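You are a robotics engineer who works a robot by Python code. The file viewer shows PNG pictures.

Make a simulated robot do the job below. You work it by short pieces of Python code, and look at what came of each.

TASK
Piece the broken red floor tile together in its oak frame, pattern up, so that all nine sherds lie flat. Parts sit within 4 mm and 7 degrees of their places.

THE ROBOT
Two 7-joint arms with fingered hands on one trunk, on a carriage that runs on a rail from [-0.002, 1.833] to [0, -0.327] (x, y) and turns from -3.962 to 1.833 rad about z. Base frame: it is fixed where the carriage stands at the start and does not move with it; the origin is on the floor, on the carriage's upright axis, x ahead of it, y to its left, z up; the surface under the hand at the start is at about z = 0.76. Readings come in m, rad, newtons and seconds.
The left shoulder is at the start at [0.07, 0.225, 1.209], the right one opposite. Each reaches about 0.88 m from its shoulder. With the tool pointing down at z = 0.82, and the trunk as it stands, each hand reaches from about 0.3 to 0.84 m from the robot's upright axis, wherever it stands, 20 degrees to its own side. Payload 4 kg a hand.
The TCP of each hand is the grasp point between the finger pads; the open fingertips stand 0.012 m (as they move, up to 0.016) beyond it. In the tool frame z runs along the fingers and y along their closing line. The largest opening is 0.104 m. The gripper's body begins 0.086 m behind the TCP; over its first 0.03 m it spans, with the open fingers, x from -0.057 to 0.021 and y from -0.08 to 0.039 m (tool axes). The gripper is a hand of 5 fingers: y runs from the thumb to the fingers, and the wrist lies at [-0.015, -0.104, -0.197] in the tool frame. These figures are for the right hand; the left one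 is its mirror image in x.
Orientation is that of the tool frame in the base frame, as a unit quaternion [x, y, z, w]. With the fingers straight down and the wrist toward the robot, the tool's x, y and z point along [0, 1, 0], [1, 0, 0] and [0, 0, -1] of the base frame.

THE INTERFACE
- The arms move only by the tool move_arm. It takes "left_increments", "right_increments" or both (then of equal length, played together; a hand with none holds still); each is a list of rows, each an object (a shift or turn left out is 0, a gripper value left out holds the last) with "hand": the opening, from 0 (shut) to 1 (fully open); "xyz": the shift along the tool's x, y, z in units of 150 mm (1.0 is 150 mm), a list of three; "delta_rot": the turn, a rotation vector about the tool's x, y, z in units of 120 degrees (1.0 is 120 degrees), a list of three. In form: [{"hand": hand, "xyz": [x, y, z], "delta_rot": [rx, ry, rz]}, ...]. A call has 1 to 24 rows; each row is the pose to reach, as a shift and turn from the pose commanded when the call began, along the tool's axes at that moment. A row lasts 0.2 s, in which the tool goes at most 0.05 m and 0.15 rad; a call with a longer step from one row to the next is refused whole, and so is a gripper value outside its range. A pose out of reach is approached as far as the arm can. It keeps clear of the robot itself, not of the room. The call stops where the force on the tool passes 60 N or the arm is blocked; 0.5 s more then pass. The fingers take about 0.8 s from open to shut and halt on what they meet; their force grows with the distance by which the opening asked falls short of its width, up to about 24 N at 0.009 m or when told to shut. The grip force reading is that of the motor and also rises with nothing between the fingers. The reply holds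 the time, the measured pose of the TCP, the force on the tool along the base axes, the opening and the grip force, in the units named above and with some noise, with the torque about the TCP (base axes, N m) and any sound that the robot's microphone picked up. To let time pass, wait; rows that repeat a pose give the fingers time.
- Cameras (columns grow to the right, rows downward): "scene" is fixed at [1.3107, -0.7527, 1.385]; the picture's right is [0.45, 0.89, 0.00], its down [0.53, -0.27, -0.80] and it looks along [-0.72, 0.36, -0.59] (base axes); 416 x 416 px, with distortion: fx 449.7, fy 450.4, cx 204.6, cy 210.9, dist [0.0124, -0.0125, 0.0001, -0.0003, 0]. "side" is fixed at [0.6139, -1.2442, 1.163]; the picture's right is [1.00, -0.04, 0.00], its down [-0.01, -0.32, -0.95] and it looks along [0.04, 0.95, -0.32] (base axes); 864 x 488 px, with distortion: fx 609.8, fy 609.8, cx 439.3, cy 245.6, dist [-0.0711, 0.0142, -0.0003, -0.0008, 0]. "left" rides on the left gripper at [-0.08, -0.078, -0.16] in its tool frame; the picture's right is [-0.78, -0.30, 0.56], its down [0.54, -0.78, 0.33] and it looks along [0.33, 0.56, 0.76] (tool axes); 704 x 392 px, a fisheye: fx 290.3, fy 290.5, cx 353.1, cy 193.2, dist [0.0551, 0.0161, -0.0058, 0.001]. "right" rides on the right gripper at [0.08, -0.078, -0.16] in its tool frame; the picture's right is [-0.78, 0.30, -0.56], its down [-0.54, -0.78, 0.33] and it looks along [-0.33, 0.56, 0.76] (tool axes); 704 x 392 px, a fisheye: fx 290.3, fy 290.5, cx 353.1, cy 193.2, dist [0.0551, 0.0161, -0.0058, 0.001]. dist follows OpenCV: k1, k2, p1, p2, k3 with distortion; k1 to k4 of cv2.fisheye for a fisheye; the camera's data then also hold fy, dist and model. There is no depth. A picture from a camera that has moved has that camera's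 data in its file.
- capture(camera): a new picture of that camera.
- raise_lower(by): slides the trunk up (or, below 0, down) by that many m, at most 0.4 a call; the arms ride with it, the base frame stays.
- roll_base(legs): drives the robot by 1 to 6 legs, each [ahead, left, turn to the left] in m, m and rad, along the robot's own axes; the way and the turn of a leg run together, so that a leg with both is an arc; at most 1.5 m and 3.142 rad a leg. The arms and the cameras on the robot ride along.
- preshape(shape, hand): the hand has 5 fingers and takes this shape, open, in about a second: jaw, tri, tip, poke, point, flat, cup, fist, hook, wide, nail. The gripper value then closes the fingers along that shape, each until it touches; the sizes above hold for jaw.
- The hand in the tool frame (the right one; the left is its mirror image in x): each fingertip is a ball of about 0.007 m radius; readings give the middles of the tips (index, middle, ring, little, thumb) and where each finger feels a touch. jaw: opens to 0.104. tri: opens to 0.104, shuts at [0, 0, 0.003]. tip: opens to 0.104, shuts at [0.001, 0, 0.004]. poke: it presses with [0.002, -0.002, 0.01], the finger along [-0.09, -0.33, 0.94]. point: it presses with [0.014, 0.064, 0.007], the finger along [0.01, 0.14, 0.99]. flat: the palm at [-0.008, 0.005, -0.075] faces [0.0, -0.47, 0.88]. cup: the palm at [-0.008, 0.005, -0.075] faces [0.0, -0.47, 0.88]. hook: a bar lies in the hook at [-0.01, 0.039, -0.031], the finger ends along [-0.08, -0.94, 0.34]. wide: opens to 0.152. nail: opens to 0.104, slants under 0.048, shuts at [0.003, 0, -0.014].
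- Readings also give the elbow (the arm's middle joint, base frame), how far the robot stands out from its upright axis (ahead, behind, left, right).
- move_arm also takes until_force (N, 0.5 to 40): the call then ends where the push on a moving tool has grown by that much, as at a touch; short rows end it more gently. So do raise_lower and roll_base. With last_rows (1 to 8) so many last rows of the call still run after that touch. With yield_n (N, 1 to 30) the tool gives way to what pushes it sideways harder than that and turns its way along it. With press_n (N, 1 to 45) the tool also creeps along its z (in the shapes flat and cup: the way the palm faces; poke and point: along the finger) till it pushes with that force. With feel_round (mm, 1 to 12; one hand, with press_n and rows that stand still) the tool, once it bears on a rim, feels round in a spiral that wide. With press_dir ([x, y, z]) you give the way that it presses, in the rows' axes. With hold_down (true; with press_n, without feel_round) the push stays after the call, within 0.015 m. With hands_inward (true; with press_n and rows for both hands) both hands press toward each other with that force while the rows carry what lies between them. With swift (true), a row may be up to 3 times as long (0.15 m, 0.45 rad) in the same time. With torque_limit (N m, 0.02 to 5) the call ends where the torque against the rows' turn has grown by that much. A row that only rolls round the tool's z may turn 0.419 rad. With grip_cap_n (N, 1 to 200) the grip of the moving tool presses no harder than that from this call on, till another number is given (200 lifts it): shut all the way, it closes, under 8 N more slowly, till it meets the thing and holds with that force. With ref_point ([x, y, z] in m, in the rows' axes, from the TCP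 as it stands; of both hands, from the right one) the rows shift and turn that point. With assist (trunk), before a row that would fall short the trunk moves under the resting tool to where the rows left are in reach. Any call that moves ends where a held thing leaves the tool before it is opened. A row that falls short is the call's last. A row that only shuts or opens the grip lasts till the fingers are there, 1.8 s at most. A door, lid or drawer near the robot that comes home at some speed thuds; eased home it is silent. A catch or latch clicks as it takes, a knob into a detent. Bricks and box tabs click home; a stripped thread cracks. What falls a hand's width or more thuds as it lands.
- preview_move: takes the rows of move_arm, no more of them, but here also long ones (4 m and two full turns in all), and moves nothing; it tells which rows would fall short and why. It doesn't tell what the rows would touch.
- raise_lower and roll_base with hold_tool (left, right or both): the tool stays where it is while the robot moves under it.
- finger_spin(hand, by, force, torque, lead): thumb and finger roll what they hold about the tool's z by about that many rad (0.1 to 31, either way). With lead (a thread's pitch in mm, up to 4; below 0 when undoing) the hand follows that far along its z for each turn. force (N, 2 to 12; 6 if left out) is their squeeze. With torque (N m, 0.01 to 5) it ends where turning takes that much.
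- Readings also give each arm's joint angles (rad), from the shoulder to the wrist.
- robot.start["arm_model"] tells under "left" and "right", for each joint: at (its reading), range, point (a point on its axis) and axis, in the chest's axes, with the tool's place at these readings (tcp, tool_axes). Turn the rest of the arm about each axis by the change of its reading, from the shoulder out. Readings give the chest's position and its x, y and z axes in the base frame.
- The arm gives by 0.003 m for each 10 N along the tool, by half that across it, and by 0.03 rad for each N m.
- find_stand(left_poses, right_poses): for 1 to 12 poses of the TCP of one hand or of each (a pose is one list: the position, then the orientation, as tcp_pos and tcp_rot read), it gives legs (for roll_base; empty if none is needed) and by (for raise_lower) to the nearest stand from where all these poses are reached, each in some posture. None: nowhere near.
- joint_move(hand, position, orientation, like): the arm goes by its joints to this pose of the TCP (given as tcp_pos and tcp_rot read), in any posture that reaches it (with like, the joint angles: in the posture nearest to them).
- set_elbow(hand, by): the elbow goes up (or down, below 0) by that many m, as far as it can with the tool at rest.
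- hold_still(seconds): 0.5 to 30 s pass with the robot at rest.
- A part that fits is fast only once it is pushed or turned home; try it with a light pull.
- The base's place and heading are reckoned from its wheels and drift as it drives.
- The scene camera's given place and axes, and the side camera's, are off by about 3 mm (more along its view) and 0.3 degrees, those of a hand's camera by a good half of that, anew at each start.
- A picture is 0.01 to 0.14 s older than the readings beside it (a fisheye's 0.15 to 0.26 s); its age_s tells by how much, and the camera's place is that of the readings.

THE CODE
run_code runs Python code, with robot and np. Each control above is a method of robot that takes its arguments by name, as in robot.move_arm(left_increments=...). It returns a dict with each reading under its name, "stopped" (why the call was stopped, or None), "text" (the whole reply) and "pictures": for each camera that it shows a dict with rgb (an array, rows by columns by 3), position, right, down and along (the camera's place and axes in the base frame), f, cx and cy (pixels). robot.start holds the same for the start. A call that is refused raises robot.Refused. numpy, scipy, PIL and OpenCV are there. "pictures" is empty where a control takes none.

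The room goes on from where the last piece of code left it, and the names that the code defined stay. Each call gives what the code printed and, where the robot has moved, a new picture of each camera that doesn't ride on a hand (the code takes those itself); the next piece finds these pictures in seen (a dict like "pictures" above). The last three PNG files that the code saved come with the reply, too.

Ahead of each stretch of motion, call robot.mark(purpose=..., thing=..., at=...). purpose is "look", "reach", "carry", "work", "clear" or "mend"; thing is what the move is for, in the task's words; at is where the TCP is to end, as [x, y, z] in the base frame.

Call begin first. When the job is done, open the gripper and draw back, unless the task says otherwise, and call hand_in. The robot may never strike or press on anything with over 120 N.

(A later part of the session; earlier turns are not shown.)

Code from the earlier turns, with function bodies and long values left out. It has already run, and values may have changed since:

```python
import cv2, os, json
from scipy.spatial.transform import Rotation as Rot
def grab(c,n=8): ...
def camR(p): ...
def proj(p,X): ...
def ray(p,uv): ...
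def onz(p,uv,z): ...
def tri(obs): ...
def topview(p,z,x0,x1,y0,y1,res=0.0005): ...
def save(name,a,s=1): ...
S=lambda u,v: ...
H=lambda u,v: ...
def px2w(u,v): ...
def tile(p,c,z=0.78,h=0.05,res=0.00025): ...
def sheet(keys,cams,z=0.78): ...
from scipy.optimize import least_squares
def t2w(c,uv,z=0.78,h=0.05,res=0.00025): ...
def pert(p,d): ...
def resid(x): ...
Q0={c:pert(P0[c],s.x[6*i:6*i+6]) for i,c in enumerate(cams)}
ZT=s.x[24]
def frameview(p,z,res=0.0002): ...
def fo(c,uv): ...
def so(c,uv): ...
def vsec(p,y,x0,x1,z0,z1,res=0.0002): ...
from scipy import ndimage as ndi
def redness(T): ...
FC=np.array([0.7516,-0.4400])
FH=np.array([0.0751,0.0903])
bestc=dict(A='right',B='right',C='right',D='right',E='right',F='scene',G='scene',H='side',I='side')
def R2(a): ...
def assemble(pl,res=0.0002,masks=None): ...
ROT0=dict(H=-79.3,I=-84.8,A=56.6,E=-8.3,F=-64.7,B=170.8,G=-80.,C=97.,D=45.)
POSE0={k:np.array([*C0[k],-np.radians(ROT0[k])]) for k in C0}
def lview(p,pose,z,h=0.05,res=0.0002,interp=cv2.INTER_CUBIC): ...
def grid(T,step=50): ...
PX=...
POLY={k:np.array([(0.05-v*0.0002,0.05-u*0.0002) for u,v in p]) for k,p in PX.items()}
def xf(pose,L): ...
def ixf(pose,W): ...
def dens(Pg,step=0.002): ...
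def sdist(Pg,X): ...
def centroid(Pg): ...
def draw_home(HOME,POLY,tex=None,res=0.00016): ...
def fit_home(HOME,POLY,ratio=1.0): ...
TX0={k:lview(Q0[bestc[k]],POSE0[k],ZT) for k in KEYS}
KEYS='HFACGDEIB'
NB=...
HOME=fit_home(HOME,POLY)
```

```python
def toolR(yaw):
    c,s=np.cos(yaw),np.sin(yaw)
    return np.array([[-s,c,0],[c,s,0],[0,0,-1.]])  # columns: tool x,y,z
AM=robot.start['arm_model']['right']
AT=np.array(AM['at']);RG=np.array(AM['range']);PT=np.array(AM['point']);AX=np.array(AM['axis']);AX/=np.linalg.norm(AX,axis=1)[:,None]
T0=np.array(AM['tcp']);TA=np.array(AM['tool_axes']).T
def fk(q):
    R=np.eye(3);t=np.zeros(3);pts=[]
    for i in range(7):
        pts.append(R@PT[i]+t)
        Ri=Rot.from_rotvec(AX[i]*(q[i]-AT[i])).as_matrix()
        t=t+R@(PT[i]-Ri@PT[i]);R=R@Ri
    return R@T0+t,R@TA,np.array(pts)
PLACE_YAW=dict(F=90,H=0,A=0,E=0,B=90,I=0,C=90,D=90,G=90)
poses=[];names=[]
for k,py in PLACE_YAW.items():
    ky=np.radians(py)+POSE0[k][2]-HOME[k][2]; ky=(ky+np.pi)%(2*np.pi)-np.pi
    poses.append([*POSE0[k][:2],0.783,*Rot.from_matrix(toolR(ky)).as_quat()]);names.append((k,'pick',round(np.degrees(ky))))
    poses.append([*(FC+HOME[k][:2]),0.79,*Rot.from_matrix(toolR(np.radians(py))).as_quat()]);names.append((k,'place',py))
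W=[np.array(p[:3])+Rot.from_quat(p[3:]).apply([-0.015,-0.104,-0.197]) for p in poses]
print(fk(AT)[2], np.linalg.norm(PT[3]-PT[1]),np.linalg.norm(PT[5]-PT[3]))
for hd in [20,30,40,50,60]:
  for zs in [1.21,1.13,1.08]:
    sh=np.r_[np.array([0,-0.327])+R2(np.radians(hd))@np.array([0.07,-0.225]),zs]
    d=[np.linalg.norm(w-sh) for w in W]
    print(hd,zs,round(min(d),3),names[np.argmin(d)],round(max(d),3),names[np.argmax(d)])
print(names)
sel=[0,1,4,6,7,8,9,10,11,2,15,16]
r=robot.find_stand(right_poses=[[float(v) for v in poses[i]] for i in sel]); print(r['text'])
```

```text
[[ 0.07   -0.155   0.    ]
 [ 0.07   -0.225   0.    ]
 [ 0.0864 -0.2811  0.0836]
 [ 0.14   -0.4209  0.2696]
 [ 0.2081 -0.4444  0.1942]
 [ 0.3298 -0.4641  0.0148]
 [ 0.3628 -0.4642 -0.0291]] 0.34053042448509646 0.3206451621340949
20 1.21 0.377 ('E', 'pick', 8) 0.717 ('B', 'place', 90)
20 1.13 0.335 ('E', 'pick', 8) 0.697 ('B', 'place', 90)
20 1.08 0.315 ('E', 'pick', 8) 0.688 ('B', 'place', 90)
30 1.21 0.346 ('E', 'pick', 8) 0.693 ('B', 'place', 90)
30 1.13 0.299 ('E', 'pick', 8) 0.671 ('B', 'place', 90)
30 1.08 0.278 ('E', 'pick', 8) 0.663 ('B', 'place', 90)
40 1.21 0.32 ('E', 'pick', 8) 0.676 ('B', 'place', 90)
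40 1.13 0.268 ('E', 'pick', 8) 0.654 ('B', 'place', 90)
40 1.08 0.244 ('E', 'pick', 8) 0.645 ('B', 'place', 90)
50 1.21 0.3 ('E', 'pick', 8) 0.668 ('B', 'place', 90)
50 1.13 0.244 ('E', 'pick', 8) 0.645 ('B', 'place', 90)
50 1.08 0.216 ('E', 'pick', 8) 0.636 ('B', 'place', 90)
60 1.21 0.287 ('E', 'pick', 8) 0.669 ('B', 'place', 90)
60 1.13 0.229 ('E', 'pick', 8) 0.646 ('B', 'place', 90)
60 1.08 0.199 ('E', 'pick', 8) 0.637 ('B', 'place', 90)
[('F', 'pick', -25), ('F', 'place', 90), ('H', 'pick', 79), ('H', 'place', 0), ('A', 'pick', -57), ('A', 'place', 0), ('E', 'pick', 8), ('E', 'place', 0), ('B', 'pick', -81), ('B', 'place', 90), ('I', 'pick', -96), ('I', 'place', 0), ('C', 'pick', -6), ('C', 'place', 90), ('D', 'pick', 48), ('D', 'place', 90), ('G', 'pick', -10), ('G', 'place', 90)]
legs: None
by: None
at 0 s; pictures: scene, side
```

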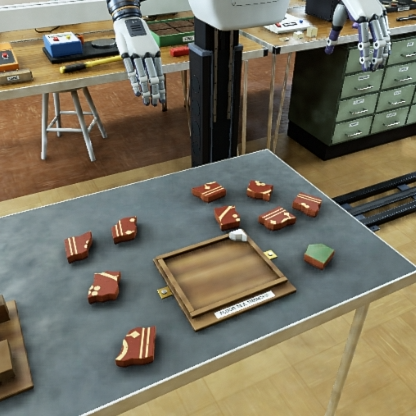

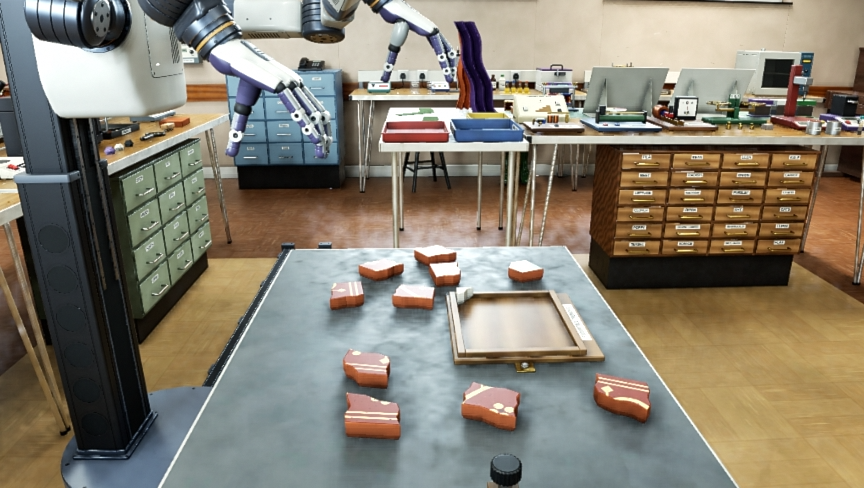

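```python
import time
def rod(a,t):
    K=np.array([[0,-a[2],a[1]],[a[2],0,-a[0]],[-a[1],a[0],0]]); return np.eye(3)+np.sin(t)*K+(1-np.cos(t))*K@K
def fkj(q):
    R=np.eye(3);t=np.zeros(3);pts=[];ax=[]
    for i in range(7):
        pts.append(R@PT[i]+t);ax.append(R@AX[i])
        Ri=rod(AX[i],q[i]-AT[i]); t=t+R@(PT[i]-Ri@PT[i]);R=R@Ri
    p=R@T0+t;pts=np.array(pts);ax=np.array(ax)
    return p,R@TA,np.vstack([np.cross(ax,p-pts).T,ax.T]),pts
MID=RG.mean(1);HALF=(RG[:,1]-RG[:,0])/2
def ik(p,R,q,n=60,null=0.05):
    q=q.copy()
    for it in range(n):
        pp,RR,J,pts=fkj(q); e=np.r_[p-pp,Rot.from_matrix(R@RR.T).as_rotvec()*0.3]; J=J*np.r_[1,1,1,.3,.3,.3][:,None]
        Ji=J.T@np.linalg.inv(J@J.T+1e-4*np.eye(6)); dq=Ji@e
        if it<n-8: dq+=(np.eye(7)-Ji@J)@(-null*8*((q-MID)/HALF)**5)
        q=np.clip(q+dq*min(1,0.3/max(np.abs(dq).max(),1e-9)),RG[:,0],RG[:,1])
    pp,RR,J,pts=fkj(q)
    return q,np.linalg.norm(p-pp)+0.3*np.linalg.norm(Rot.from_matrix(R@RR.T).as_rotvec()),pts
def tochest(p,yaw,hd,zs,by=-0.327):
    Rz=Rot.from_euler('z',hd,degrees=True).as_matrix()
    return Rz.T@(np.array(p)-[0,by,zs]),Rz.T@toolR(np.radians(yaw))
def pk(k,py):
    return ((py+np.degrees(POSE0[k][2]-HOME[k][2]))+180)%360-180
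seq=[('F',90),('H',0),('A',0),('B',-90),('E',0),('I',0),('C',90),('D',90),('G',90)]
def simulate(seq,hd,zs,verbose=True):
    q=AT.copy(); Rz=Rot.from_euler('z',hd,degrees=True).as_matrix()
    cur=np.r_[Rz@T0+[0,-0.327,zs],hd]
    for k,py in seq:
        for nm,tg in [('pick',np.r_[POSE0[k][:2],0.783,pk(k,py)]),('place',np.r_[FC+HOME[k][:2],0.79,py])]:
            worst=0
            for t in np.linspace(0,1,9)[1:]:
                w=cur+(tg-cur)*t; q,e,pts=ik(*tochest(w[:3],w[3],hd,zs),q,n=20); worst=max(worst,e)
            cur=tg
            print(k,nm,round(tg[3]),'err %.3f/%.3f'%(e,worst),np.round(q,2),'margin %.2f'%np.min(HALF-np.abs(q-MID)),'elbow z %.2f'%(pts[3][2]+zs))
t=time.time()
for hd,zs in [(35,1.13),(45,1.18)]:
    print(hd,zs); simulate(seq,hd,zs)
print(time.time()-t)
```

```text
35 1.13
F pick -25 err 0.000/0.000 [ 0.56  1.16 -0.47  0.97  0.75 -1.    0.83] margin 0.93 elbow z 1.02
F place 90 err 0.000/0.000 [ 0.42  1.1  -0.3   1.26  1.7  -1.31 -1.18] margin 0.70 elbow z 0.99
H pick 79 err 0.000/0.000 [-0.57  0.78  0.8   1.82  1.53 -1.47 -1.08] margin 0.54 elbow z 0.93
H place 0 err 0.000/0.000 [ 0.31  0.94 -0.3   1.79  0.47 -1.38  0.97] margin 0.63 elbow z 0.94
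A pick -57 err 0.000/0.000 [ 1.38  0.37 -1.71  1.13  1.06 -1.79  2.4 ] margin 0.22 elbow z 1.07
A place 0 err 0.000/0.000 [ 0.79  1.54 -1.21  1.81  0.77 -0.86  1.27] margin 0.70 elbow z 1.11
B pick 99 err 0.000/0.000 [ 0.84  0.91 -0.86  1.33  1.65 -1.15 -0.96] margin 0.85 elbow z 0.99
B place -90 err 0.000/0.000 [ 1.15  0.84 -1.18  0.8   0.77 -1.76  2.09] margin 0.25 elbow z 1.04
E pick 8 err 0.000/0.000 [ 0.75  1.24 -1.29  2.38  0.38 -1.47  1.7 ] margin 0.13 elbow z 1.04
E place 0 err 0.000/0.000 [ 0.91  1.07 -1.02  1.38  0.74 -1.07  1.02] margin 0.94 elbow z 1.03
I pick -96 err 0.000/0.000 [ 0.46  1.72 -1.06  1.92  1.15 -1.53  2.67] margin 0.33 elbow z 1.16
I place 0 err 0.000/0.000 [ 0.76  1.18 -0.89  1.42  0.79 -1.01  0.95] margin 1.00 elbow z 1.03
C pick -6 err 0.000/0.000 [ 0.72  1.17 -1.07  2.07  0.51 -1.47  1.63] margin 0.45 elbow z 1.03
C place 90 err 0.000/0.000 [ 0.82  1.   -0.7   1.    1.74 -1.27 -1.22] margin 0.74 elbow z 1.01
D pick 48 err 0.000/0.000 [ 0.56  0.97 -0.84  2.06  0.64 -1.14  0.72] margin 0.46 elbow z 0.97
D place 90 err 0.000/0.000 [ 0.65  1.09 -0.45  0.88  1.76 -1.42 -1.44] margin 0.59 elbow z 1.01
G pick -10 err 0.000/0.000 [-0.31  0.78  0.68  1.71  0.57 -1.26  0.43] margin 0.75 elbow z 0.90
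G place 90 err 0.000/0.000 [ 0.65  1.   -0.37  0.99  1.62 -1.41 -1.31] margin 0.60 elbow z 0.99
45 1.18
F pick -25 err 0.000/0.000 [ 0.39  1.44 -0.92  0.94  1.15 -0.63  1.07] margin 0.91 elbow z 1.13
F place 90 err 0.000/0.000 [ 0.46  1.5  -1.    1.26  2.45 -0.86 -1.54] margin 0.41 elbow z 1.15
H pick 79 err 0.000/0.000 [ 1.75  2.2  -2.24  1.74  2.09 -0.83 -1.41] margin 0.33 elbow z 1.13
H place 0 err 0.079/0.079 [-1.15  2.57 -0.45  1.82  2.86  0.49  0.47] margin 0.00 elbow z 1.28
A pick -57 err 0.235/0.544 [-1.15  2.57  0.55  1.37  1.66 -1.24  2.66] margin 0.00 elbow z 1.28
A place 0 err 0.000/0.165 [-0.    1.77 -0.85  1.79  0.49 -0.55  1.84] margin 0.72 elbow z 1.23
B pick 99 err 0.000/0.000 [ 0.39  1.02 -0.45  1.39  1.62 -1.1  -1.03] margin 0.91 elbow z 1.02
B place -90 err 0.000/0.000 [ 0.69  0.97 -0.56  0.89  0.51 -1.76  2.05] margin 0.25 elbow z 1.03
E pick 8 err 0.000/0.000 [ 0.13  1.39 -0.9   2.37  0.19 -1.35  1.87] margin 0.15 elbow z 1.10
E place 0 err 0.000/0.000 [ 0.43  1.24 -0.69  1.42  0.71 -0.94  1.12] margin 1.07 elbow z 1.08
I pick -96 err 0.000/0.000 [ 0.43  1.83 -1.39  1.88  1.17 -1.19  2.79] margin 0.21 elbow z 1.24
I place 0 err 0.000/0.000 [ 0.52  1.42 -0.97  1.45  0.82 -0.75  1.2 ] margin 1.07 elbow z 1.13
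C pick -6 err 0.000/0.000 [ 0.27  1.36 -0.83  2.08  0.42 -1.31  1.82] margin 0.43 elbow z 1.10
C place 90 err 0.000/0.000 [ 0.34  1.12 -0.29  1.04  1.79 -1.2  -1.31] margin 0.81 elbow z 1.04
D pick 48 err 0.000/0.000 [-0.01  0.99 -0.35  2.08  0.52 -1.05  0.66] margin 0.43 elbow z 0.99
D place 90 err 0.000/0.000 [ 0.12  1.17 -0.01  0.87  1.85 -1.35 -1.56] margin 0.66 elbow z 1.05
G pick -10 err 0.000/0.000 [-0.27  0.49  1.05  1.65  0.45 -1.25  0.09] margin 0.76 elbow z 0.90
G place 90 err 0.000/0.000 [ 0.17  1.04  0.09  1.    1.62 -1.37 -1.4 ] margin 0.63 elbow z 1.02
3.4121525287628174
at 0 s; pictures: none, as the robot has not moved
```

```python
def P7(p,yaw): return [float(v) for v in np.r_[p,Rot.from_matrix(toolR(np.radians(yaw))).as_quat()]]
allp={}
for k,py in seq:
    allp[k,'pick']=P7(np.r_[POSE0[k][:2],0.783],pk(k,py)); allp[k,'place']=P7(np.r_[FC+HOME[k][:2],0.79],py)
for ks in ['FHABEI','CDGBFE']:
    r=robot.find_stand(right_poses=[allp[k,n] for k in ks for n in ['pick','place']]); print(r['text'])
print(r.keys())
```

```text
legs: [[0.0003, -0.3274, 0.0], [0.0, 0.0, 1.047]]
by: 0.0
legs: [[0.0003, -0.299, 0.0], [0.0, 0.0, 0.524]]
by: -0.2
dict_keys(['stopped', 'text', 'legs', 'by', 'pictures'])
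at 0 s; pictures: scene, side
```

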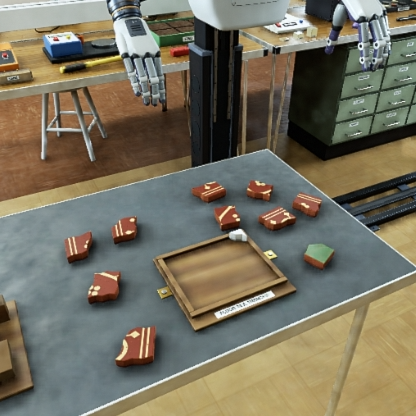

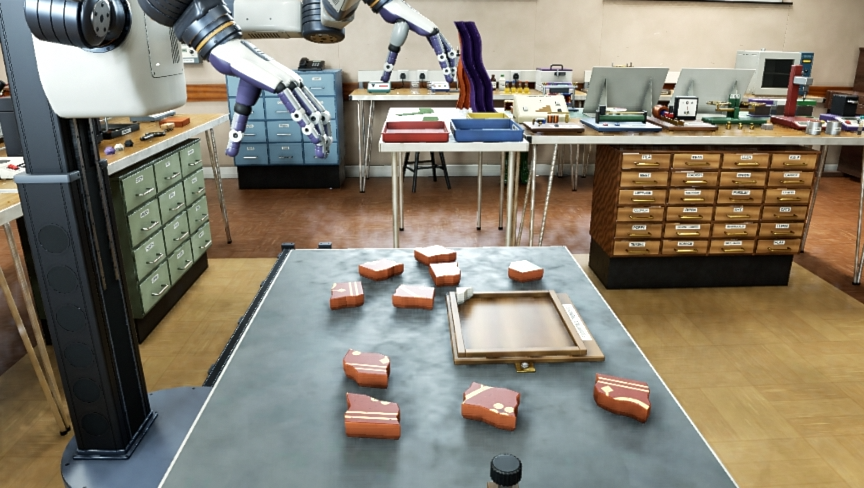

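```python
def show(r,keys=('stopped','clock','right_tcp_pos','right_tcp_rot','right_contact_force','right_wrist_torque','right_gripper_width','right_grasp_force','right_fingertips','right_joint angles','right_elbow','chest position')):
    for k in keys: print(k,r.get(k))
robot.mark(purpose='reach',thing='red sherds and oak frame',at=[0.62,-0.415,0.967])
r=robot.roll_base(legs=[[0.0,-0.326,0.0],[0.0,0.0,0.66]]); print(r['stopped'],r['robot x, y, heading'])
r=robot.raise_lower(by=-0.06); print(r['text'])
P1={c:grab(c,8) for c in ['left','right']}
save('left.png',P1['left']['rgb'],2); save('right.png',P1['right']['rgb'],2)
```

```text
None [-0.0031, -0.3247, 0.641]
clock: 5.4
left_tcp_pos: [0.5466, -0.0236, 1.035]
left_tcp_rot: [0.449, 0.894, 0.0, 0.0]
left_contact_force: [-0.4, 0.0, 0.1]
left_wrist_torque: [-0.01, -0.02, 0.0]
left_gripper_width: 0.1037
left_grasp_force: 0.0
left_shape: jaw
left_fingertips: [[-0.0066, 0.058, 0.0037], [0.0117, 0.0589, 0.0044], [0.0288, 0.0598, 0.0001], [0.0432, 0.0569, -0.0184], [-0.0001, -0.0587, 0.0018]]
left_joint angles: [1.55, 0.044, -1.283, 1.351, 0.867, -1.628, 1.187]
left_elbow: [0.1976, 0.0947, 1.1477]
right_tcp_pos: [0.6163, -0.4252, 0.9666]
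right_tcp_rot: [0.448, 0.894, 0.0, 0.001]
right_contact_force: [0.5, -0.5, -1.4]
right_wrist_torque: [0.01, -0.02, 0.02]
right_gripper_width: 0.1036
right_grasp_force: 0.0
right_shape: jaw
right_fingertips: [[0.0061, 0.0579, 0.003], [-0.0109, 0.0585, 0.0037], [-0.0282, 0.0588, 0.0004], [-0.043, 0.057, -0.0191], [-0.0003, -0.0586, 0.0018]]
right_joint angles: [-0.192, 2.555, -0.576, 2.135, 1.262, 0.098, 1.089]
right_elbow: [0.3671, -0.5788, 1.4198]
trunk travel left (down, up): [-0.644, 0.296]
robot x, y, heading: [-0.0031, -0.3246, 0.643]
stands out: [1.522, 0.235, 1.981, 0.515]
chest position: [-0.0013, -0.3253, 1.1507]
chest axes: [[0.8011, 0.5985, 0.0004], [-0.5985, 0.8011, 0.0001], [-0.0003, -0.0003, 1.0]]
at 5 s; pictures: scene, side, left.png, right.png
```

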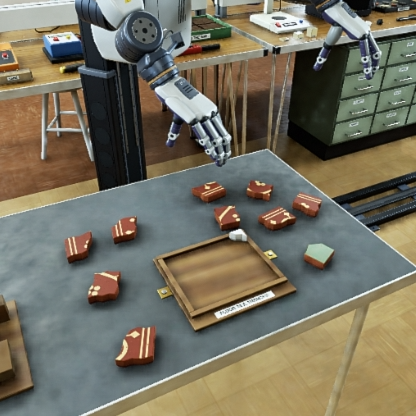

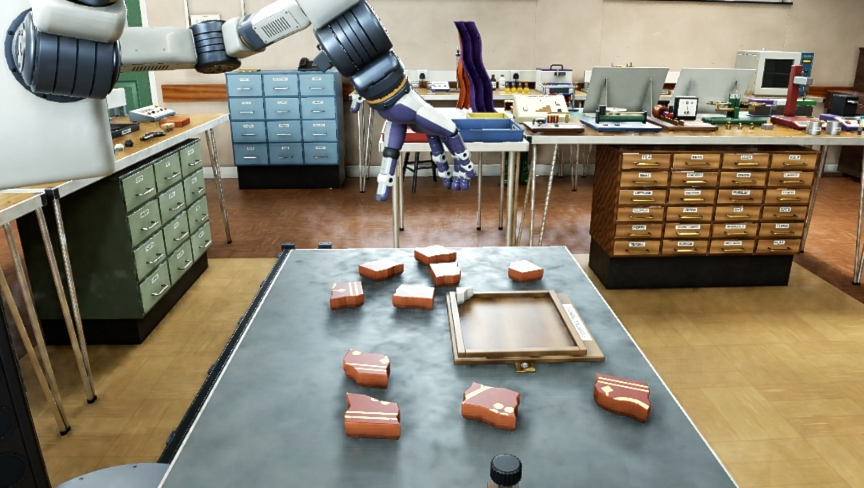

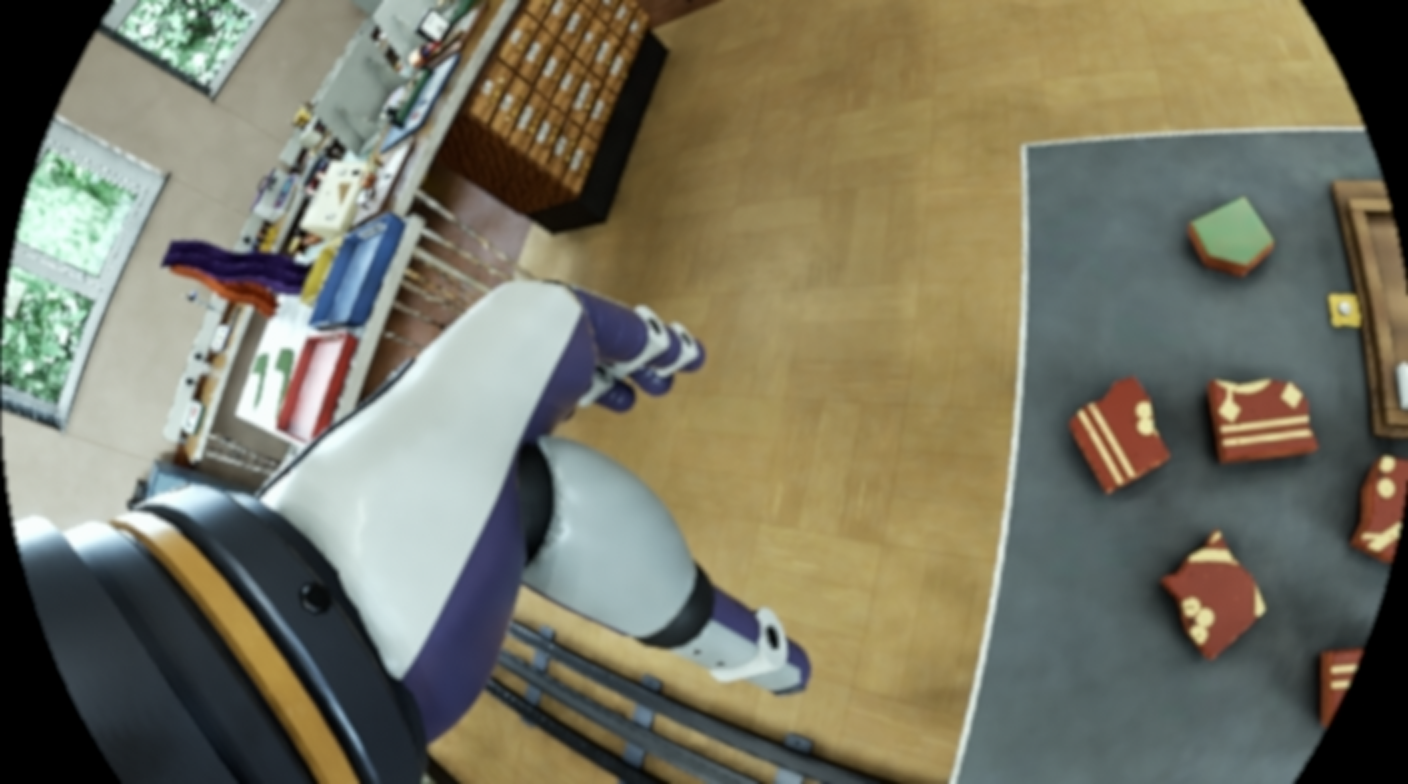

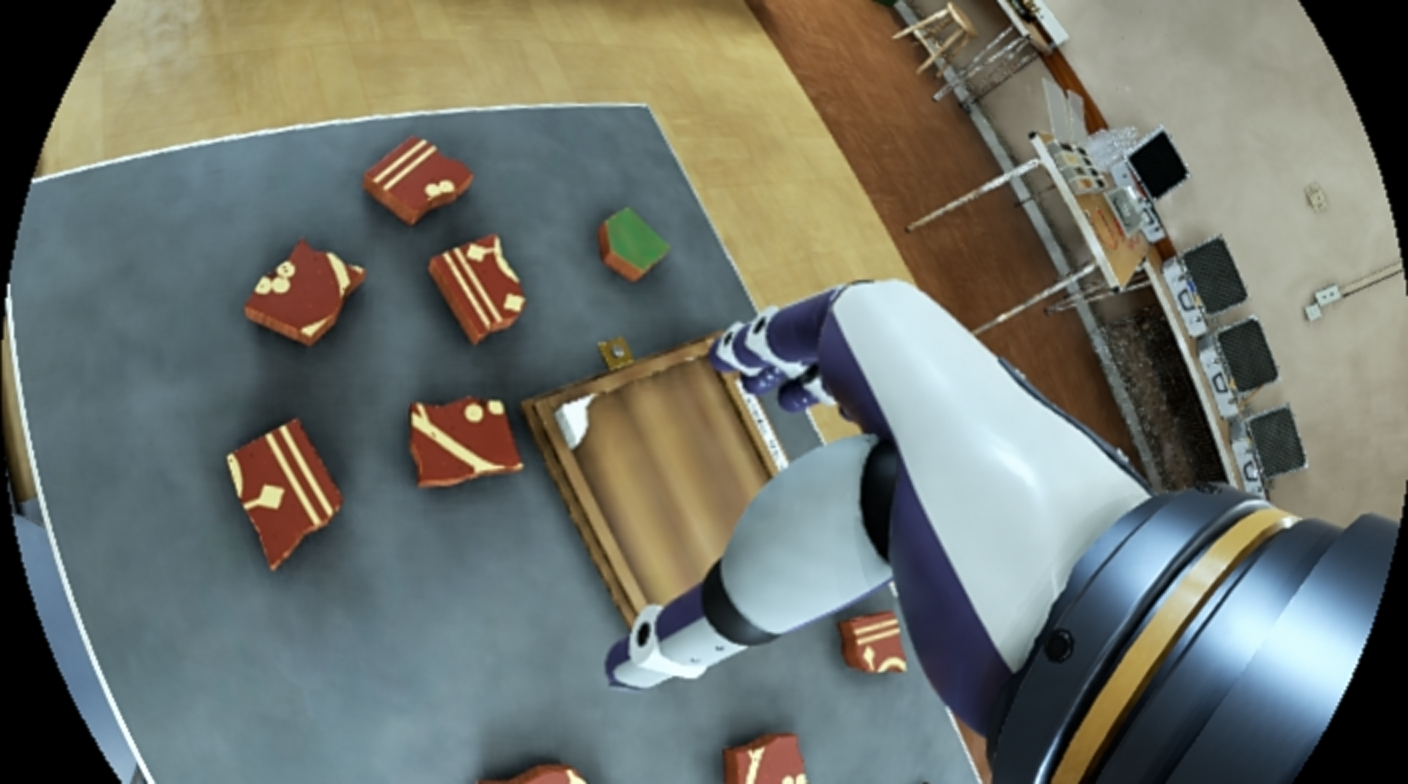

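```python
HE=np.zeros(6)   # hand-eye correction of the right camera, in the camera's axes
def cal(p,he=None):
    he=HE if he is None else he
    R=camR(p); return pert(p,np.r_[R.T@he[:3],R.T@he[3:]])
TPL={k:TX0[k][...,1].astype(np.float32) for k in KEYS}
def inpts(k,margin=0.0008,step=0.0005):
    t=np.arange(-0.04,0.04,step); L=np.stack(np.meshgrid(t,t,indexing='ij'),-1).reshape(-1,2)
    return L[sdist(POLY[k],L)<-margin]
def samp(img,uv): return ndi.map_coordinates(img,[uv[:,1],uv[:,0]],order=1,mode='nearest')
def tsamp(T,L): return samp(T,np.c_[(0.05-L[:,1])/0.0002,(0.05-L[:,0])/0.0002])
def up(p,ch=1):
    key='_up%d'%ch
    if key not in p: p[key]=cv2.resize(np.ascontiguousarray(p['rgb'][...,ch]),None,fx=3,fy=3,interpolation=cv2.INTER_CUBIC)
    return p[key]
def handmask(p,grow=2):
    a=p['rgb']; r,g,b=a[...,0],a[...,1],a[...,2]
    return ndi.binary_erosion(r-b>18,iterations=grow) if grow else r-b>18
def locate(p,k,pose,z,q=None,coarse=True,vis=None,free=False):
    q=q or cal(p); L=inpts(k); img=up(p); pose=np.array(pose,float)
    red=(p['rgb'][...,0]-p['rgb'][...,2]>15).astype(np.float32)
    def W(x,L):
        Z=z+(x[3]+L@x[4:6] if len(x)>3 else np.zeros(len(L)))
        return np.c_[xf(x[:3],L),Z]
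    if coarse:
        Lc=L[::5]; t=tsamp(cv2.GaussianBlur(TPL[k],(0,0),6),Lc); t=(t-t.mean())/t.std(); im=cv2.GaussianBlur(img,(0,0),3); best=(-9,pose)
        R=0.012 if coarse is True else coarse
        for a in np.radians([-6,-3,0,3,6]):
            for dx in np.arange(-R,R+1e-6,0.002):
                for dy in np.arange(-R,R+1e-6,0.002):
                    x=pose+[dx,dy,a]; uv=proj(q,W(x,Lc)); v=samp(im,uv*3+1)*samp(red,uv); c=np.mean((v-v.mean())*t)/(v.std()+1e-6)+0.5*samp(red,uv).mean()
                    if c>best[0]: best=(c,x)
        pose=best[1]
    x=pose.copy()
    for sg in [1.0,0.0]:
        T=cv2.GaussianBlur(TPL[k],(0,0),4) if sg else TPL[k]; im=cv2.GaussianBlur(img,(0,0),3) if sg else img
        uv=proj(q,W(x,L)); ok=(samp(ndi.binary_erosion(red>0,iterations=1).astype(np.float32),uv)>0.9)&(uv[:,0]>2)&(uv[:,0]<p['rgb'].shape[1]-3)&(uv[:,1]>2)&(uv[:,1]<p['rgb'].shape[0]-3)
        if vis is not None: ok&=samp(vis.astype(np.float32),uv)>0.9
        Lk=L[ok]; t=tsamp(T,Lk); A=np.c_[t,np.ones(len(t)),Lk]
        def r(x):
            v=samp(im,proj(q,W(x,Lk))*3+1); return v-A@np.linalg.lstsq(A,v,rcond=None)[0]
        if free and not sg: x=np.r_[x,0,0,0]
        x0=x.copy(); sc=np.array([1e-3,1e-3,0.03,1e-3,0.03,0.03])[:len(x)]
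        s=least_squares(lambda d:r(x0+(d-1)*sc),np.ones(len(x)),loss='soft_l1',f_scale=15,diff_step=0.03); x=x0+(s.x-1)*sc
    v=samp(im,proj(q,W(x,Lk))*3+1)
    return x,np.corrcoef(v,t)[0,1],ok.mean()
def fmt(x): return '[%.4f %.4f %.1f°]'%(x[0],x[1],np.degrees(x[2]))+(' dz %.1fmm tilt %.1f %.1f'%(x[3]*1e3,np.degrees(x[4]),np.degrees(x[5])) if len(x)>3 else '')
def dfmt(x): return '[%.2f %.2f mm %.2f°]'%(x[0]*1e3,x[1]*1e3,np.degrees((x[2]+np.pi)%(2*np.pi)-np.pi))
V1=P1['right']; POSE={k:POSE0[k].copy() for k in KEYS}
for k in 'ABCDE':
    x,c,f=locate(V1,k,POSE0[k],ZT); print(k,fmt(x),dfmt(x-POSE0[k]),round(c,3),round(f,2)); POSE[k]=x
save('v.png',np.vstack([np.hstack([grid(lview(V1,POSE[k],ZT)) for k in ks]) for ks in ['ABC','DEE']]))
```

```text
A [0.6502 -0.1529 -56.6°] [0.18 -0.43 mm 0.02°] 0.993 0.98
B [0.6628 -0.2481 -170.8°] [0.27 -0.56 mm -0.01°] 0.982 0.97
C [0.6103 -0.3458 -96.7°] [0.27 -0.78 mm 0.27°] 0.989 1.0
D [0.5502 -0.2231 -45.1°] [0.15 -0.58 mm -0.10°] 0.994 0.98
E [0.5026 -0.3356 8.3°] [0.09 -0.63 mm 0.03°] 0.989 1.0
at 5 s; pictures: v.png
```

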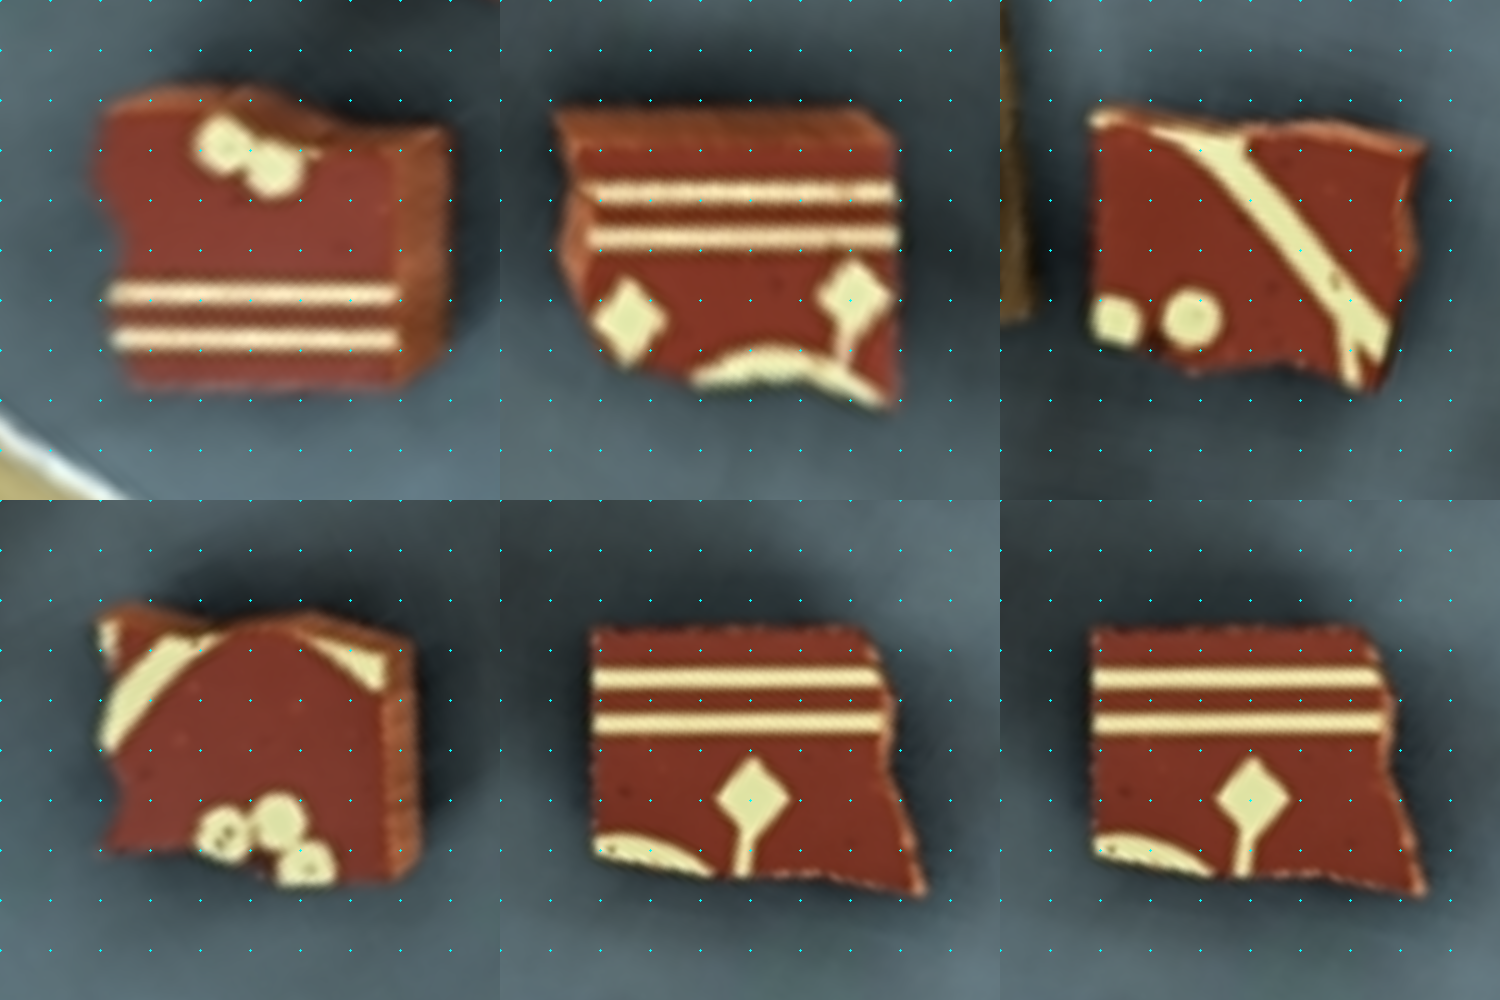

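```python
LAST=r
def tcp(r,h='right'): return np.array(r[h+'_tcp_pos'],float),Rot.from_quat(r[h+'_tcp_rot']).as_matrix()
def yawof(R): return np.arctan2(R[1,1]-R[0,0],R[0,1]+R[1,0])
robot.mark(purpose='reach',thing='red sherd F (near middle)',at=[0.852,-0.648,0.83])
LAST=robot.preshape(shape='tri',hand='right'); show(LAST)
def mkrows(p0,R0,path):
    rows=[]
    for p,R,h in path:
        row={'xyz':[float(v) for v in R0.T@(np.array(p)-p0)/0.15],'delta_rot':[float(v) for v in Rot.from_matrix(R0.T@R).as_rotvec()/np.radians(120)]}
        if h is not None: row['hand']=float(h)
        rows.append(row)
    return rows
p0,R0=tcp(LAST)
rows=mkrows(p0,R0,[(np.r_[POSE['F'][:2],0.83],toolR(np.radians(-25)),0.8),(np.r_[POSE['F'][:2],0.78],toolR(np.radians(-25)),0.8),(np.r_[POSE['F'][:2],0.83],toolR(np.radians(-25)),0.8),(np.r_[FC+HOME['F'][:2],0.83],toolR(np.radians(90)),0.8),(np.r_[FC+HOME['F'][:2],0.79],toolR(np.radians(90)),0.8)])
pv=robot.preview_move(right_increments=rows); print(pv['text'])
V=grab('right',4); save('right.png',V['rgb'],2)
```

```text
stopped None
clock 6.3
right_tcp_pos [0.6161, -0.4248, 0.9662]
right_tcp_rot [0.448, 0.894, 0.0, 0.001]
right_contact_force [0.1, -0.3, 0.5]
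right_wrist_torque [0.0, 0.03, -0.01]
right_gripper_width 0.1019
right_grasp_force 0.0
right_fingertips [[0.0073, 0.058, 0.0027], [-0.0087, 0.0593, 0.0039], [-0.025, -0.0083, -0.05], [-0.0361, -0.0094, -0.0555], [-0.0003, -0.0586, 0.0018]]
right_joint angles [-0.19, 2.552, -0.574, 2.136, 1.264, 0.093, 1.086]
right_elbow [0.3652, -0.5813, 1.4149]
chest position [-0.0011, -0.3249, 1.1506]
right hand would fall short: row 2, 5 (row 2: joint 1 at its end (1 is at the shoulder); short by 0.026 m and 0.0 rad; another posture of the arm reaches the last pose; with assist the robot looks for a place from which the rows are in reach)
right fingertips at the last pose, as now bent (base frame): [[0.698, -0.38, 0.787], [0.715, -0.379, 0.786], [0.731, -0.446, 0.84], [0.742, -0.447, 0.845], [0.706, -0.497, 0.788]]
at 6 s; pictures: scene, side, right.png
```

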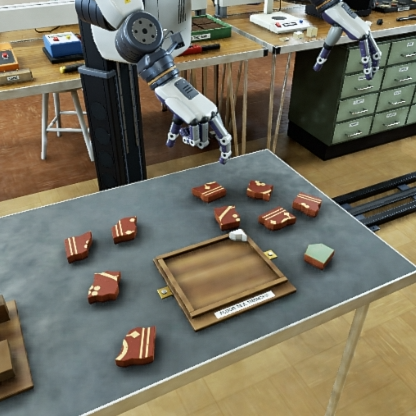

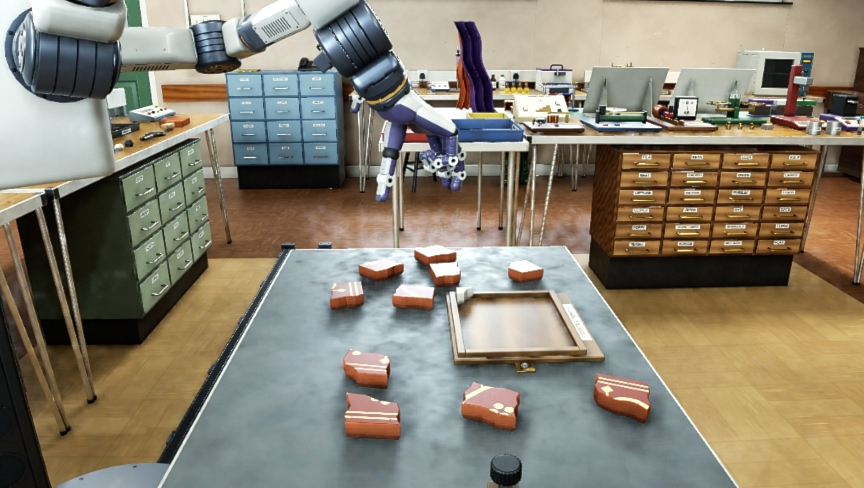

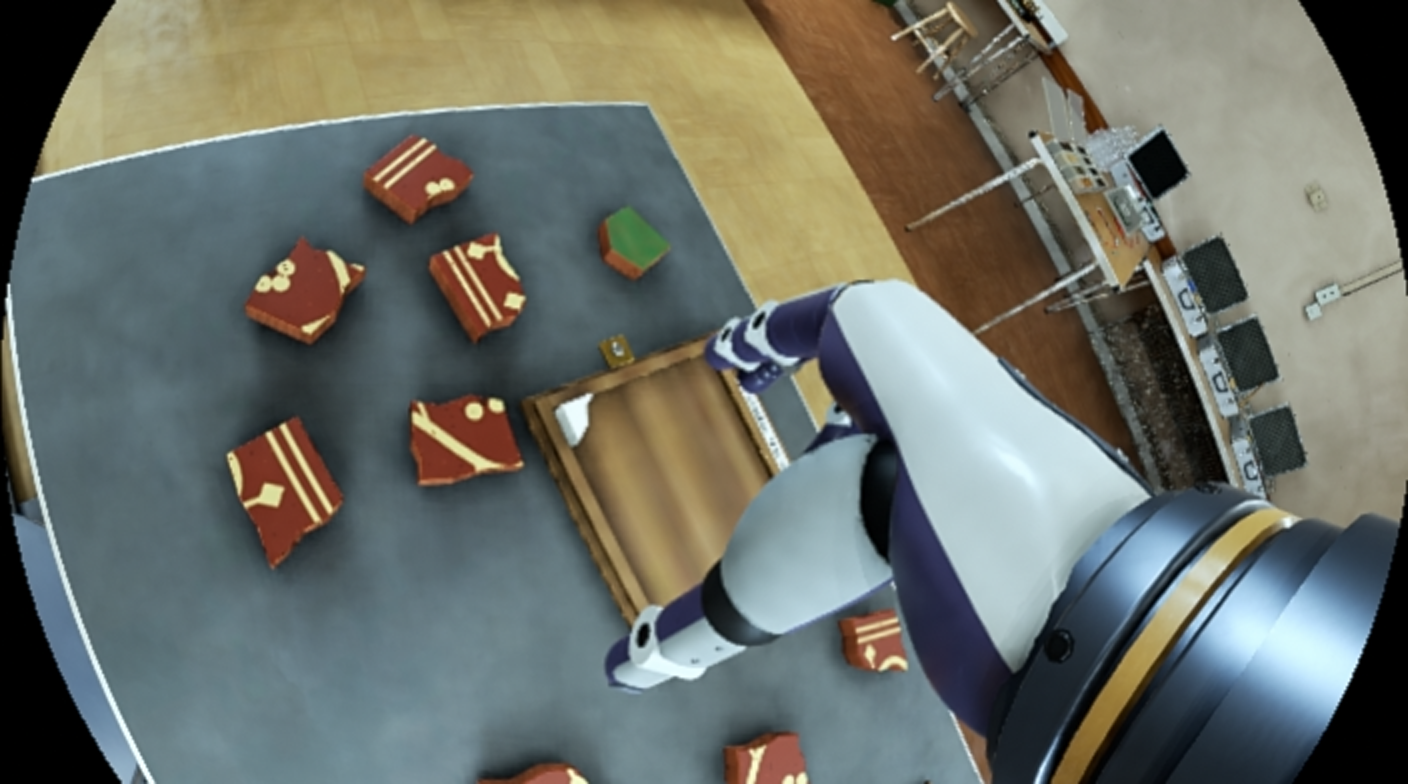

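```python
FX=np.array([0.0073,-0.0087,-0.0003]); RB=0.007
def contacts(k,c,yaw,poly=None):
    Pg=POLY[k] if poly is None else poly
    ty=np.array([np.cos(yaw),np.sin(yaw)]); tx=np.array([-np.sin(yaw),np.cos(yaw)]); out=[]
    for i,fx in enumerate(FX):
        s=1 if i<2 else -1
        ys=s*np.arange(0.055,0.005,-0.001); X=c+fx*tx+ys[:,None]*ty; d=sdist(Pg,X)-RB
        j=np.argmax(d<0)
        if j==0: return None
        y=ys[j-1]+(ys[j]-ys[j-1])*d[j-1]/(d[j-1]-d[j]); B=c+fx*tx+y*ty
        g=sdist(Pg,B+np.array([[1,0],[-1,0],[0,1],[0,-1]])*0.0012); n=np.array([g[0]-g[1],g[2]-g[3]]); n/=np.linalg.norm(n)
        out.append((y,B,n,np.degrees(np.arctan2(n@tx,s*n@ty))))
    return out
def grasp_score(k,c,yaw):
    o=contacts(k,c,yaw)
    if o is None: return 1e9,None
    tx=np.array([-np.sin(yaw),np.cos(yaw)]); off=(centroid(POLY[k])-c)@tx
    return ((o[0][0]-o[1][0])/0.0012)**2+(o[0][3]/20)**2+(o[1][3]/20)**2+(o[2][3]/12)**2+((o[0][3]+o[1][3])/2/12)**2+(off/0.005)**2,o
def best_grasp(k,py,dy=range(-18,19,2),offs=np.arange(-0.012,0.0121,0.001),n=4,cond=None):
    res=[]
    for d in dy:
        yaw=np.radians(py+d)-HOME[k][2]; tx=np.array([-np.sin(yaw),np.cos(yaw)]); ty=np.array([np.cos(yaw),np.sin(yaw)])
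        for f in offs:
            c=centroid(POLY[k])+f*tx; s,o=grasp_score(k,c,yaw)
            if o is None or (cond and not cond(o)): continue
            yf=(o[0][0]+o[1][0])/2; c=c+ty*(yf+o[2][0])/2
            res.append((s,py+d,f,c,yaw,yf-o[2][0]-2*RB,o))
    res.sort(key=lambda t:t[0])
    for t in res[:n]: print(k,'score %.2f yaw %d off %.0fmm width %.1f dy %.1f'%(t[0],t[1],t[2]*1e3,t[5]*1e3,(t[6][0][0]-t[6][1][0])*1e3),'normals',[round(u[3]) for u in t[6]])
    return res[0]
GR={}
for k,py in seq:
    cond=(lambda o:xf(HOME['H'],o[2][1])[1]<0.052) if k=='H' else None
    GR[k]=best_grasp(k,py,n=2,cond=cond)
img=draw_home(HOME,POLY,TX0)
for k,g in GR.items():
    for i,u in enumerate(g[6]):
        B=xf(HOME[k],u[1]); pt=(int((0.1-B[1])/0.00016),int((0.085-B[0])/0.00016))
        cv2.circle(img,pt,44,(0,255,255) if i<2 else (80,80,255),2); cv2.putText(img,k,pt,0,1,(255,255,255),2)
save('home.png',img)
q0=np.array(LAST['right_joint angles'])
for seed in [[0.56,1.16,-0.47,0.97,0.75,-1.0,0.83],[0.6,1.4,-1.0,0.97,1.2,-0.7,1.0]]:
    q,e,pts=ik(*tochest(np.r_[POSE['F'][:2],0.85],-25,36.8,1.15,-0.325),np.array(seed),null=0.0); print(np.round(q,2),e,pts[3])
    Rz=Rot.from_euler('z',36.8,degrees=True).as_matrix()
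    print([list(np.round(Rz@fk(q0+(q-q0)*t)[0]+[0,-0.325,1.15],2)) for t in np.linspace(0,1,7)])
```

```text
F score 0.77 yaw 92 off -2mm width 61.5 dy 0.4 normals [-4, 12, 0]
F score 1.18 yaw 90 off -1mm width 61.2 dy -0.2 normals [-3, 14, 8]
H score 1.49 yaw 6 off -2mm width 49.6 dy 0.5 normals [-1, -14, 6]
H score 1.67 yaw 8 off -2mm width 49.9 dy 0.9 normals [-5, -8, 8]
A score 2.29 yaw -14 off -2mm width 50.2 dy 0.3 normals [-12, 11, -14]
A score 2.42 yaw -14 off -3mm width 49.9 dy -0.1 normals [-12, 11, -14]
B score 0.48 yaw -90 off 0mm width 62.9 dy 0.0 normals [0, 0, 8]
B score 0.52 yaw -90 off -1mm width 63.0 dy 0.0 normals [0, 0, 8]
E score 0.09 yaw 0 off 0mm width 49.2 dy 0.0 normals [0, 0, -4]
E score 0.13 yaw 0 off -1mm width 49.2 dy 0.0 normals [0, 0, -4]
I score 3.43 yaw -2 off 8mm width 42.1 dy -0.6 normals [2, 2, 9]
I score 3.43 yaw -4 off 7mm width 42.2 dy -1.1 normals [4, 4, 7]
C score 1.07 yaw 90 off -5mm width 59.8 dy 0.3 normals [-1, -1, -1]
C score 1.09 yaw 88 off 5mm width 62.6 dy -0.3 normals [1, 1, -1]
D score 1.06 yaw 90 off -2mm width 55.3 dy -0.4 normals [14, -10, 3]
D score 1.11 yaw 92 off -2mm width 55.3 dy -0.3 normals [12, -12, 5]
G score 1.37 yaw 90 off -4mm width 57.0 dy 0.2 normals [6, -14, -3]
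G score 1.51 yaw 88 off -3mm width 57.4 dy -0.3 normals [8, -12, -9]
[ 0.5   1.28 -0.43  1.06  0.84 -1.05  0.83] 3.204936290462553e-16 [ 0.13706645 -0.54814282 -0.08391281]
[[np.float64(0.62), np.float64(-0.42), np.float64(0.97)], [np.float64(0.7), np.float64(-0.46), np.float64(0.99)], [np.float64(0.77), np.float64(-0.51), np.float64(1.01)], [np.float64(0.82), np.float64(-0.57), np.float64(1.01)], [np.float64(0.85), np.float64(-0.62), np.float64(0.98)], [np.float64(0.86), np.float64(-0.65), np.float64(0.92)], [np.float64(0.85), np.float64(-0.65), np.float64(0.85)]]
[ 0.81  1.37 -0.94  1.06  1.   -0.95  0.92] 5.182826391806884e-16 [ 0.13838871 -0.55505635 -0.04845246]
[[np.float64(0.62), np.float64(-0.42), np.float64(0.97)], [np.float64(0.7), np.float64(-0.49), np.float64(1.0)], [np.float64(0.76), np.float64(-0.56), np.float64(1.0)], [np.float64(0.8), np.float64(-0.63), np.float64(0.98)], [np.float64(0.83), np.float64(-0.67), np.float64(0.94)], [np.float64(0.84), np.float64(-0.67), np.float64(0.89)], [np.float64(0.85), np.float64(-0.65), np.float64(0.85)]]
at 6 s; pictures: home.png
```

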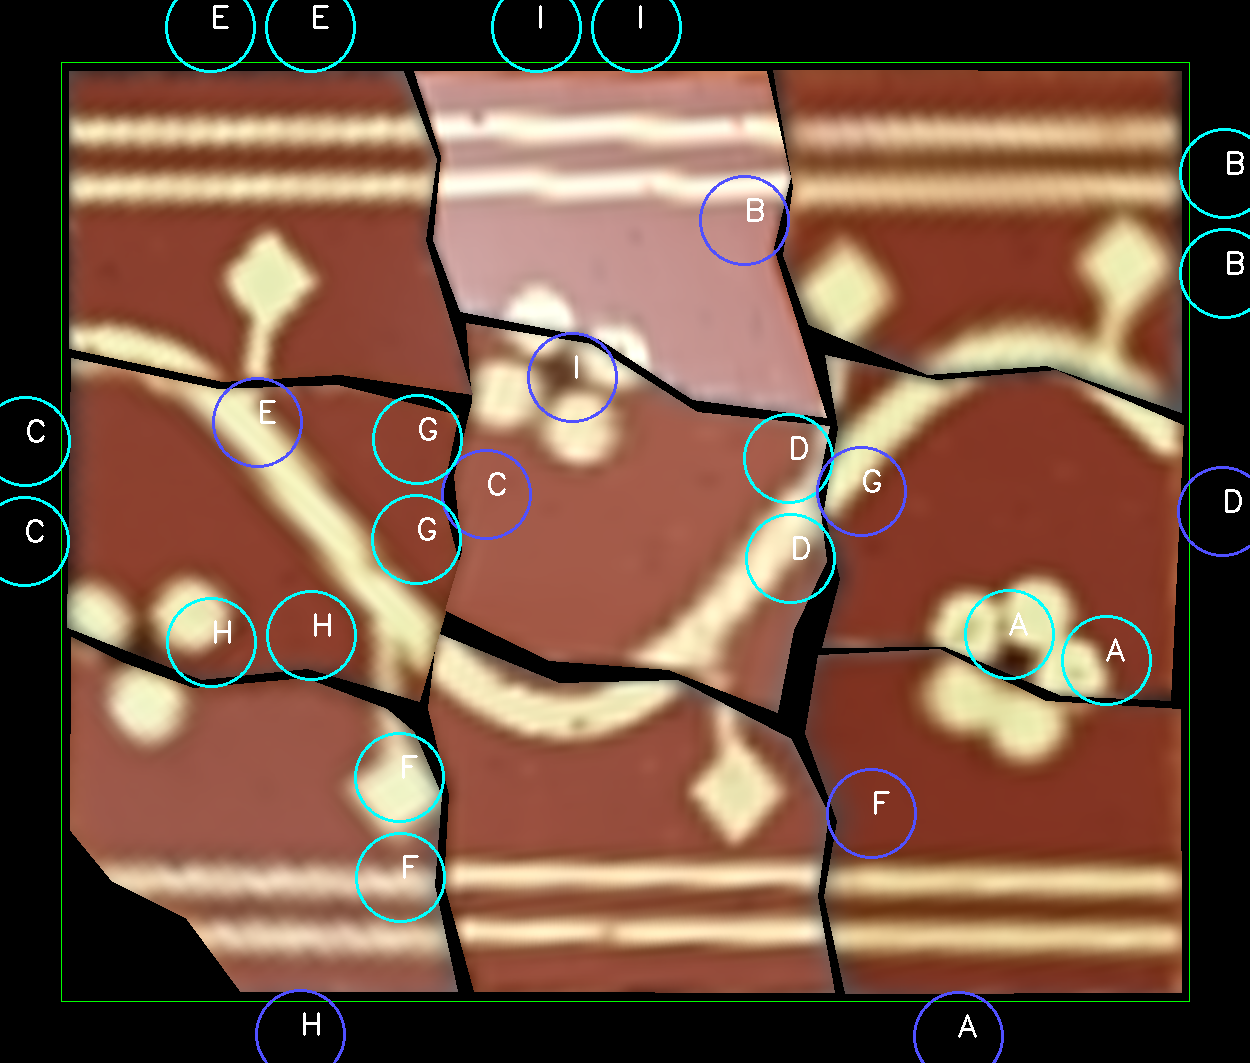

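```python
def grasp_world(k,g=None,pose=None):
    g=g or GR[k]; pose=POSE[k] if pose is None else pose
    return xf(pose,g[3]),(g[4]+pose[2]+np.pi)%(2*np.pi)-np.pi
c,yw=grasp_world('F'); print(c,np.degrees(yw))
robot.mark(purpose='reach',thing='red sherd F (near middle)',at=[float(c[0]),float(c[1]),0.783])
pp=P7(np.r_[c,0.845],np.degrees(yw))
LAST=robot.joint_move(hand='right',position=pp[:3],orientation=pp[3:],like=[0.75,1.37,-0.9,1.06,1.0,-0.95,0.92]); show(LAST)
VIEWS=[]
def look(tag,n=8):
    V=grab('right',n); V['tag']=tag; VIEWS.append(V); return V
V=look('preF'); save('right.png',V['rgb'],2)
x,cc,f=locate(V,'F',POSE['F'],ZT); print(fmt(x),dfmt(x-POSE['F']),cc,f)
save('v.png',grid(lview(V,x,ZT)),2)
```

```text
[ 0.84880788 -0.6452466 ] -23.213025745645126
stopped None
clock 9.2
right_tcp_pos [0.8501, -0.6443, 0.8441]
right_tcp_rot [0.835, 0.55, -0.001, -0.002]
right_contact_force [0.0, 0.2, 0.5]
right_wrist_torque [0.03, 0.0, 0.03]
right_gripper_width 0.1019
right_grasp_force 0.1
right_fingertips [[0.0073, 0.058, 0.0027], [-0.0087, 0.0593, 0.0039], [-0.025, -0.0064, -0.0551], [-0.0374, -0.0079, -0.0614], [0.0003, -0.0601, 0.0021]]
right_joint angles [0.689, 1.36, -0.794, 1.068, 0.981, -0.951, 0.892]
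right_elbow [0.4406, -0.6886, 1.094]
chest position [0.001, -0.3244, 1.1521]
[0.8534 -0.6472 -115.3°] [0.94 0.26 mm -0.03°] 0.981237575258709 0.9908883826879271
at 9 s; pictures: scene, side, right.png, v.png
```

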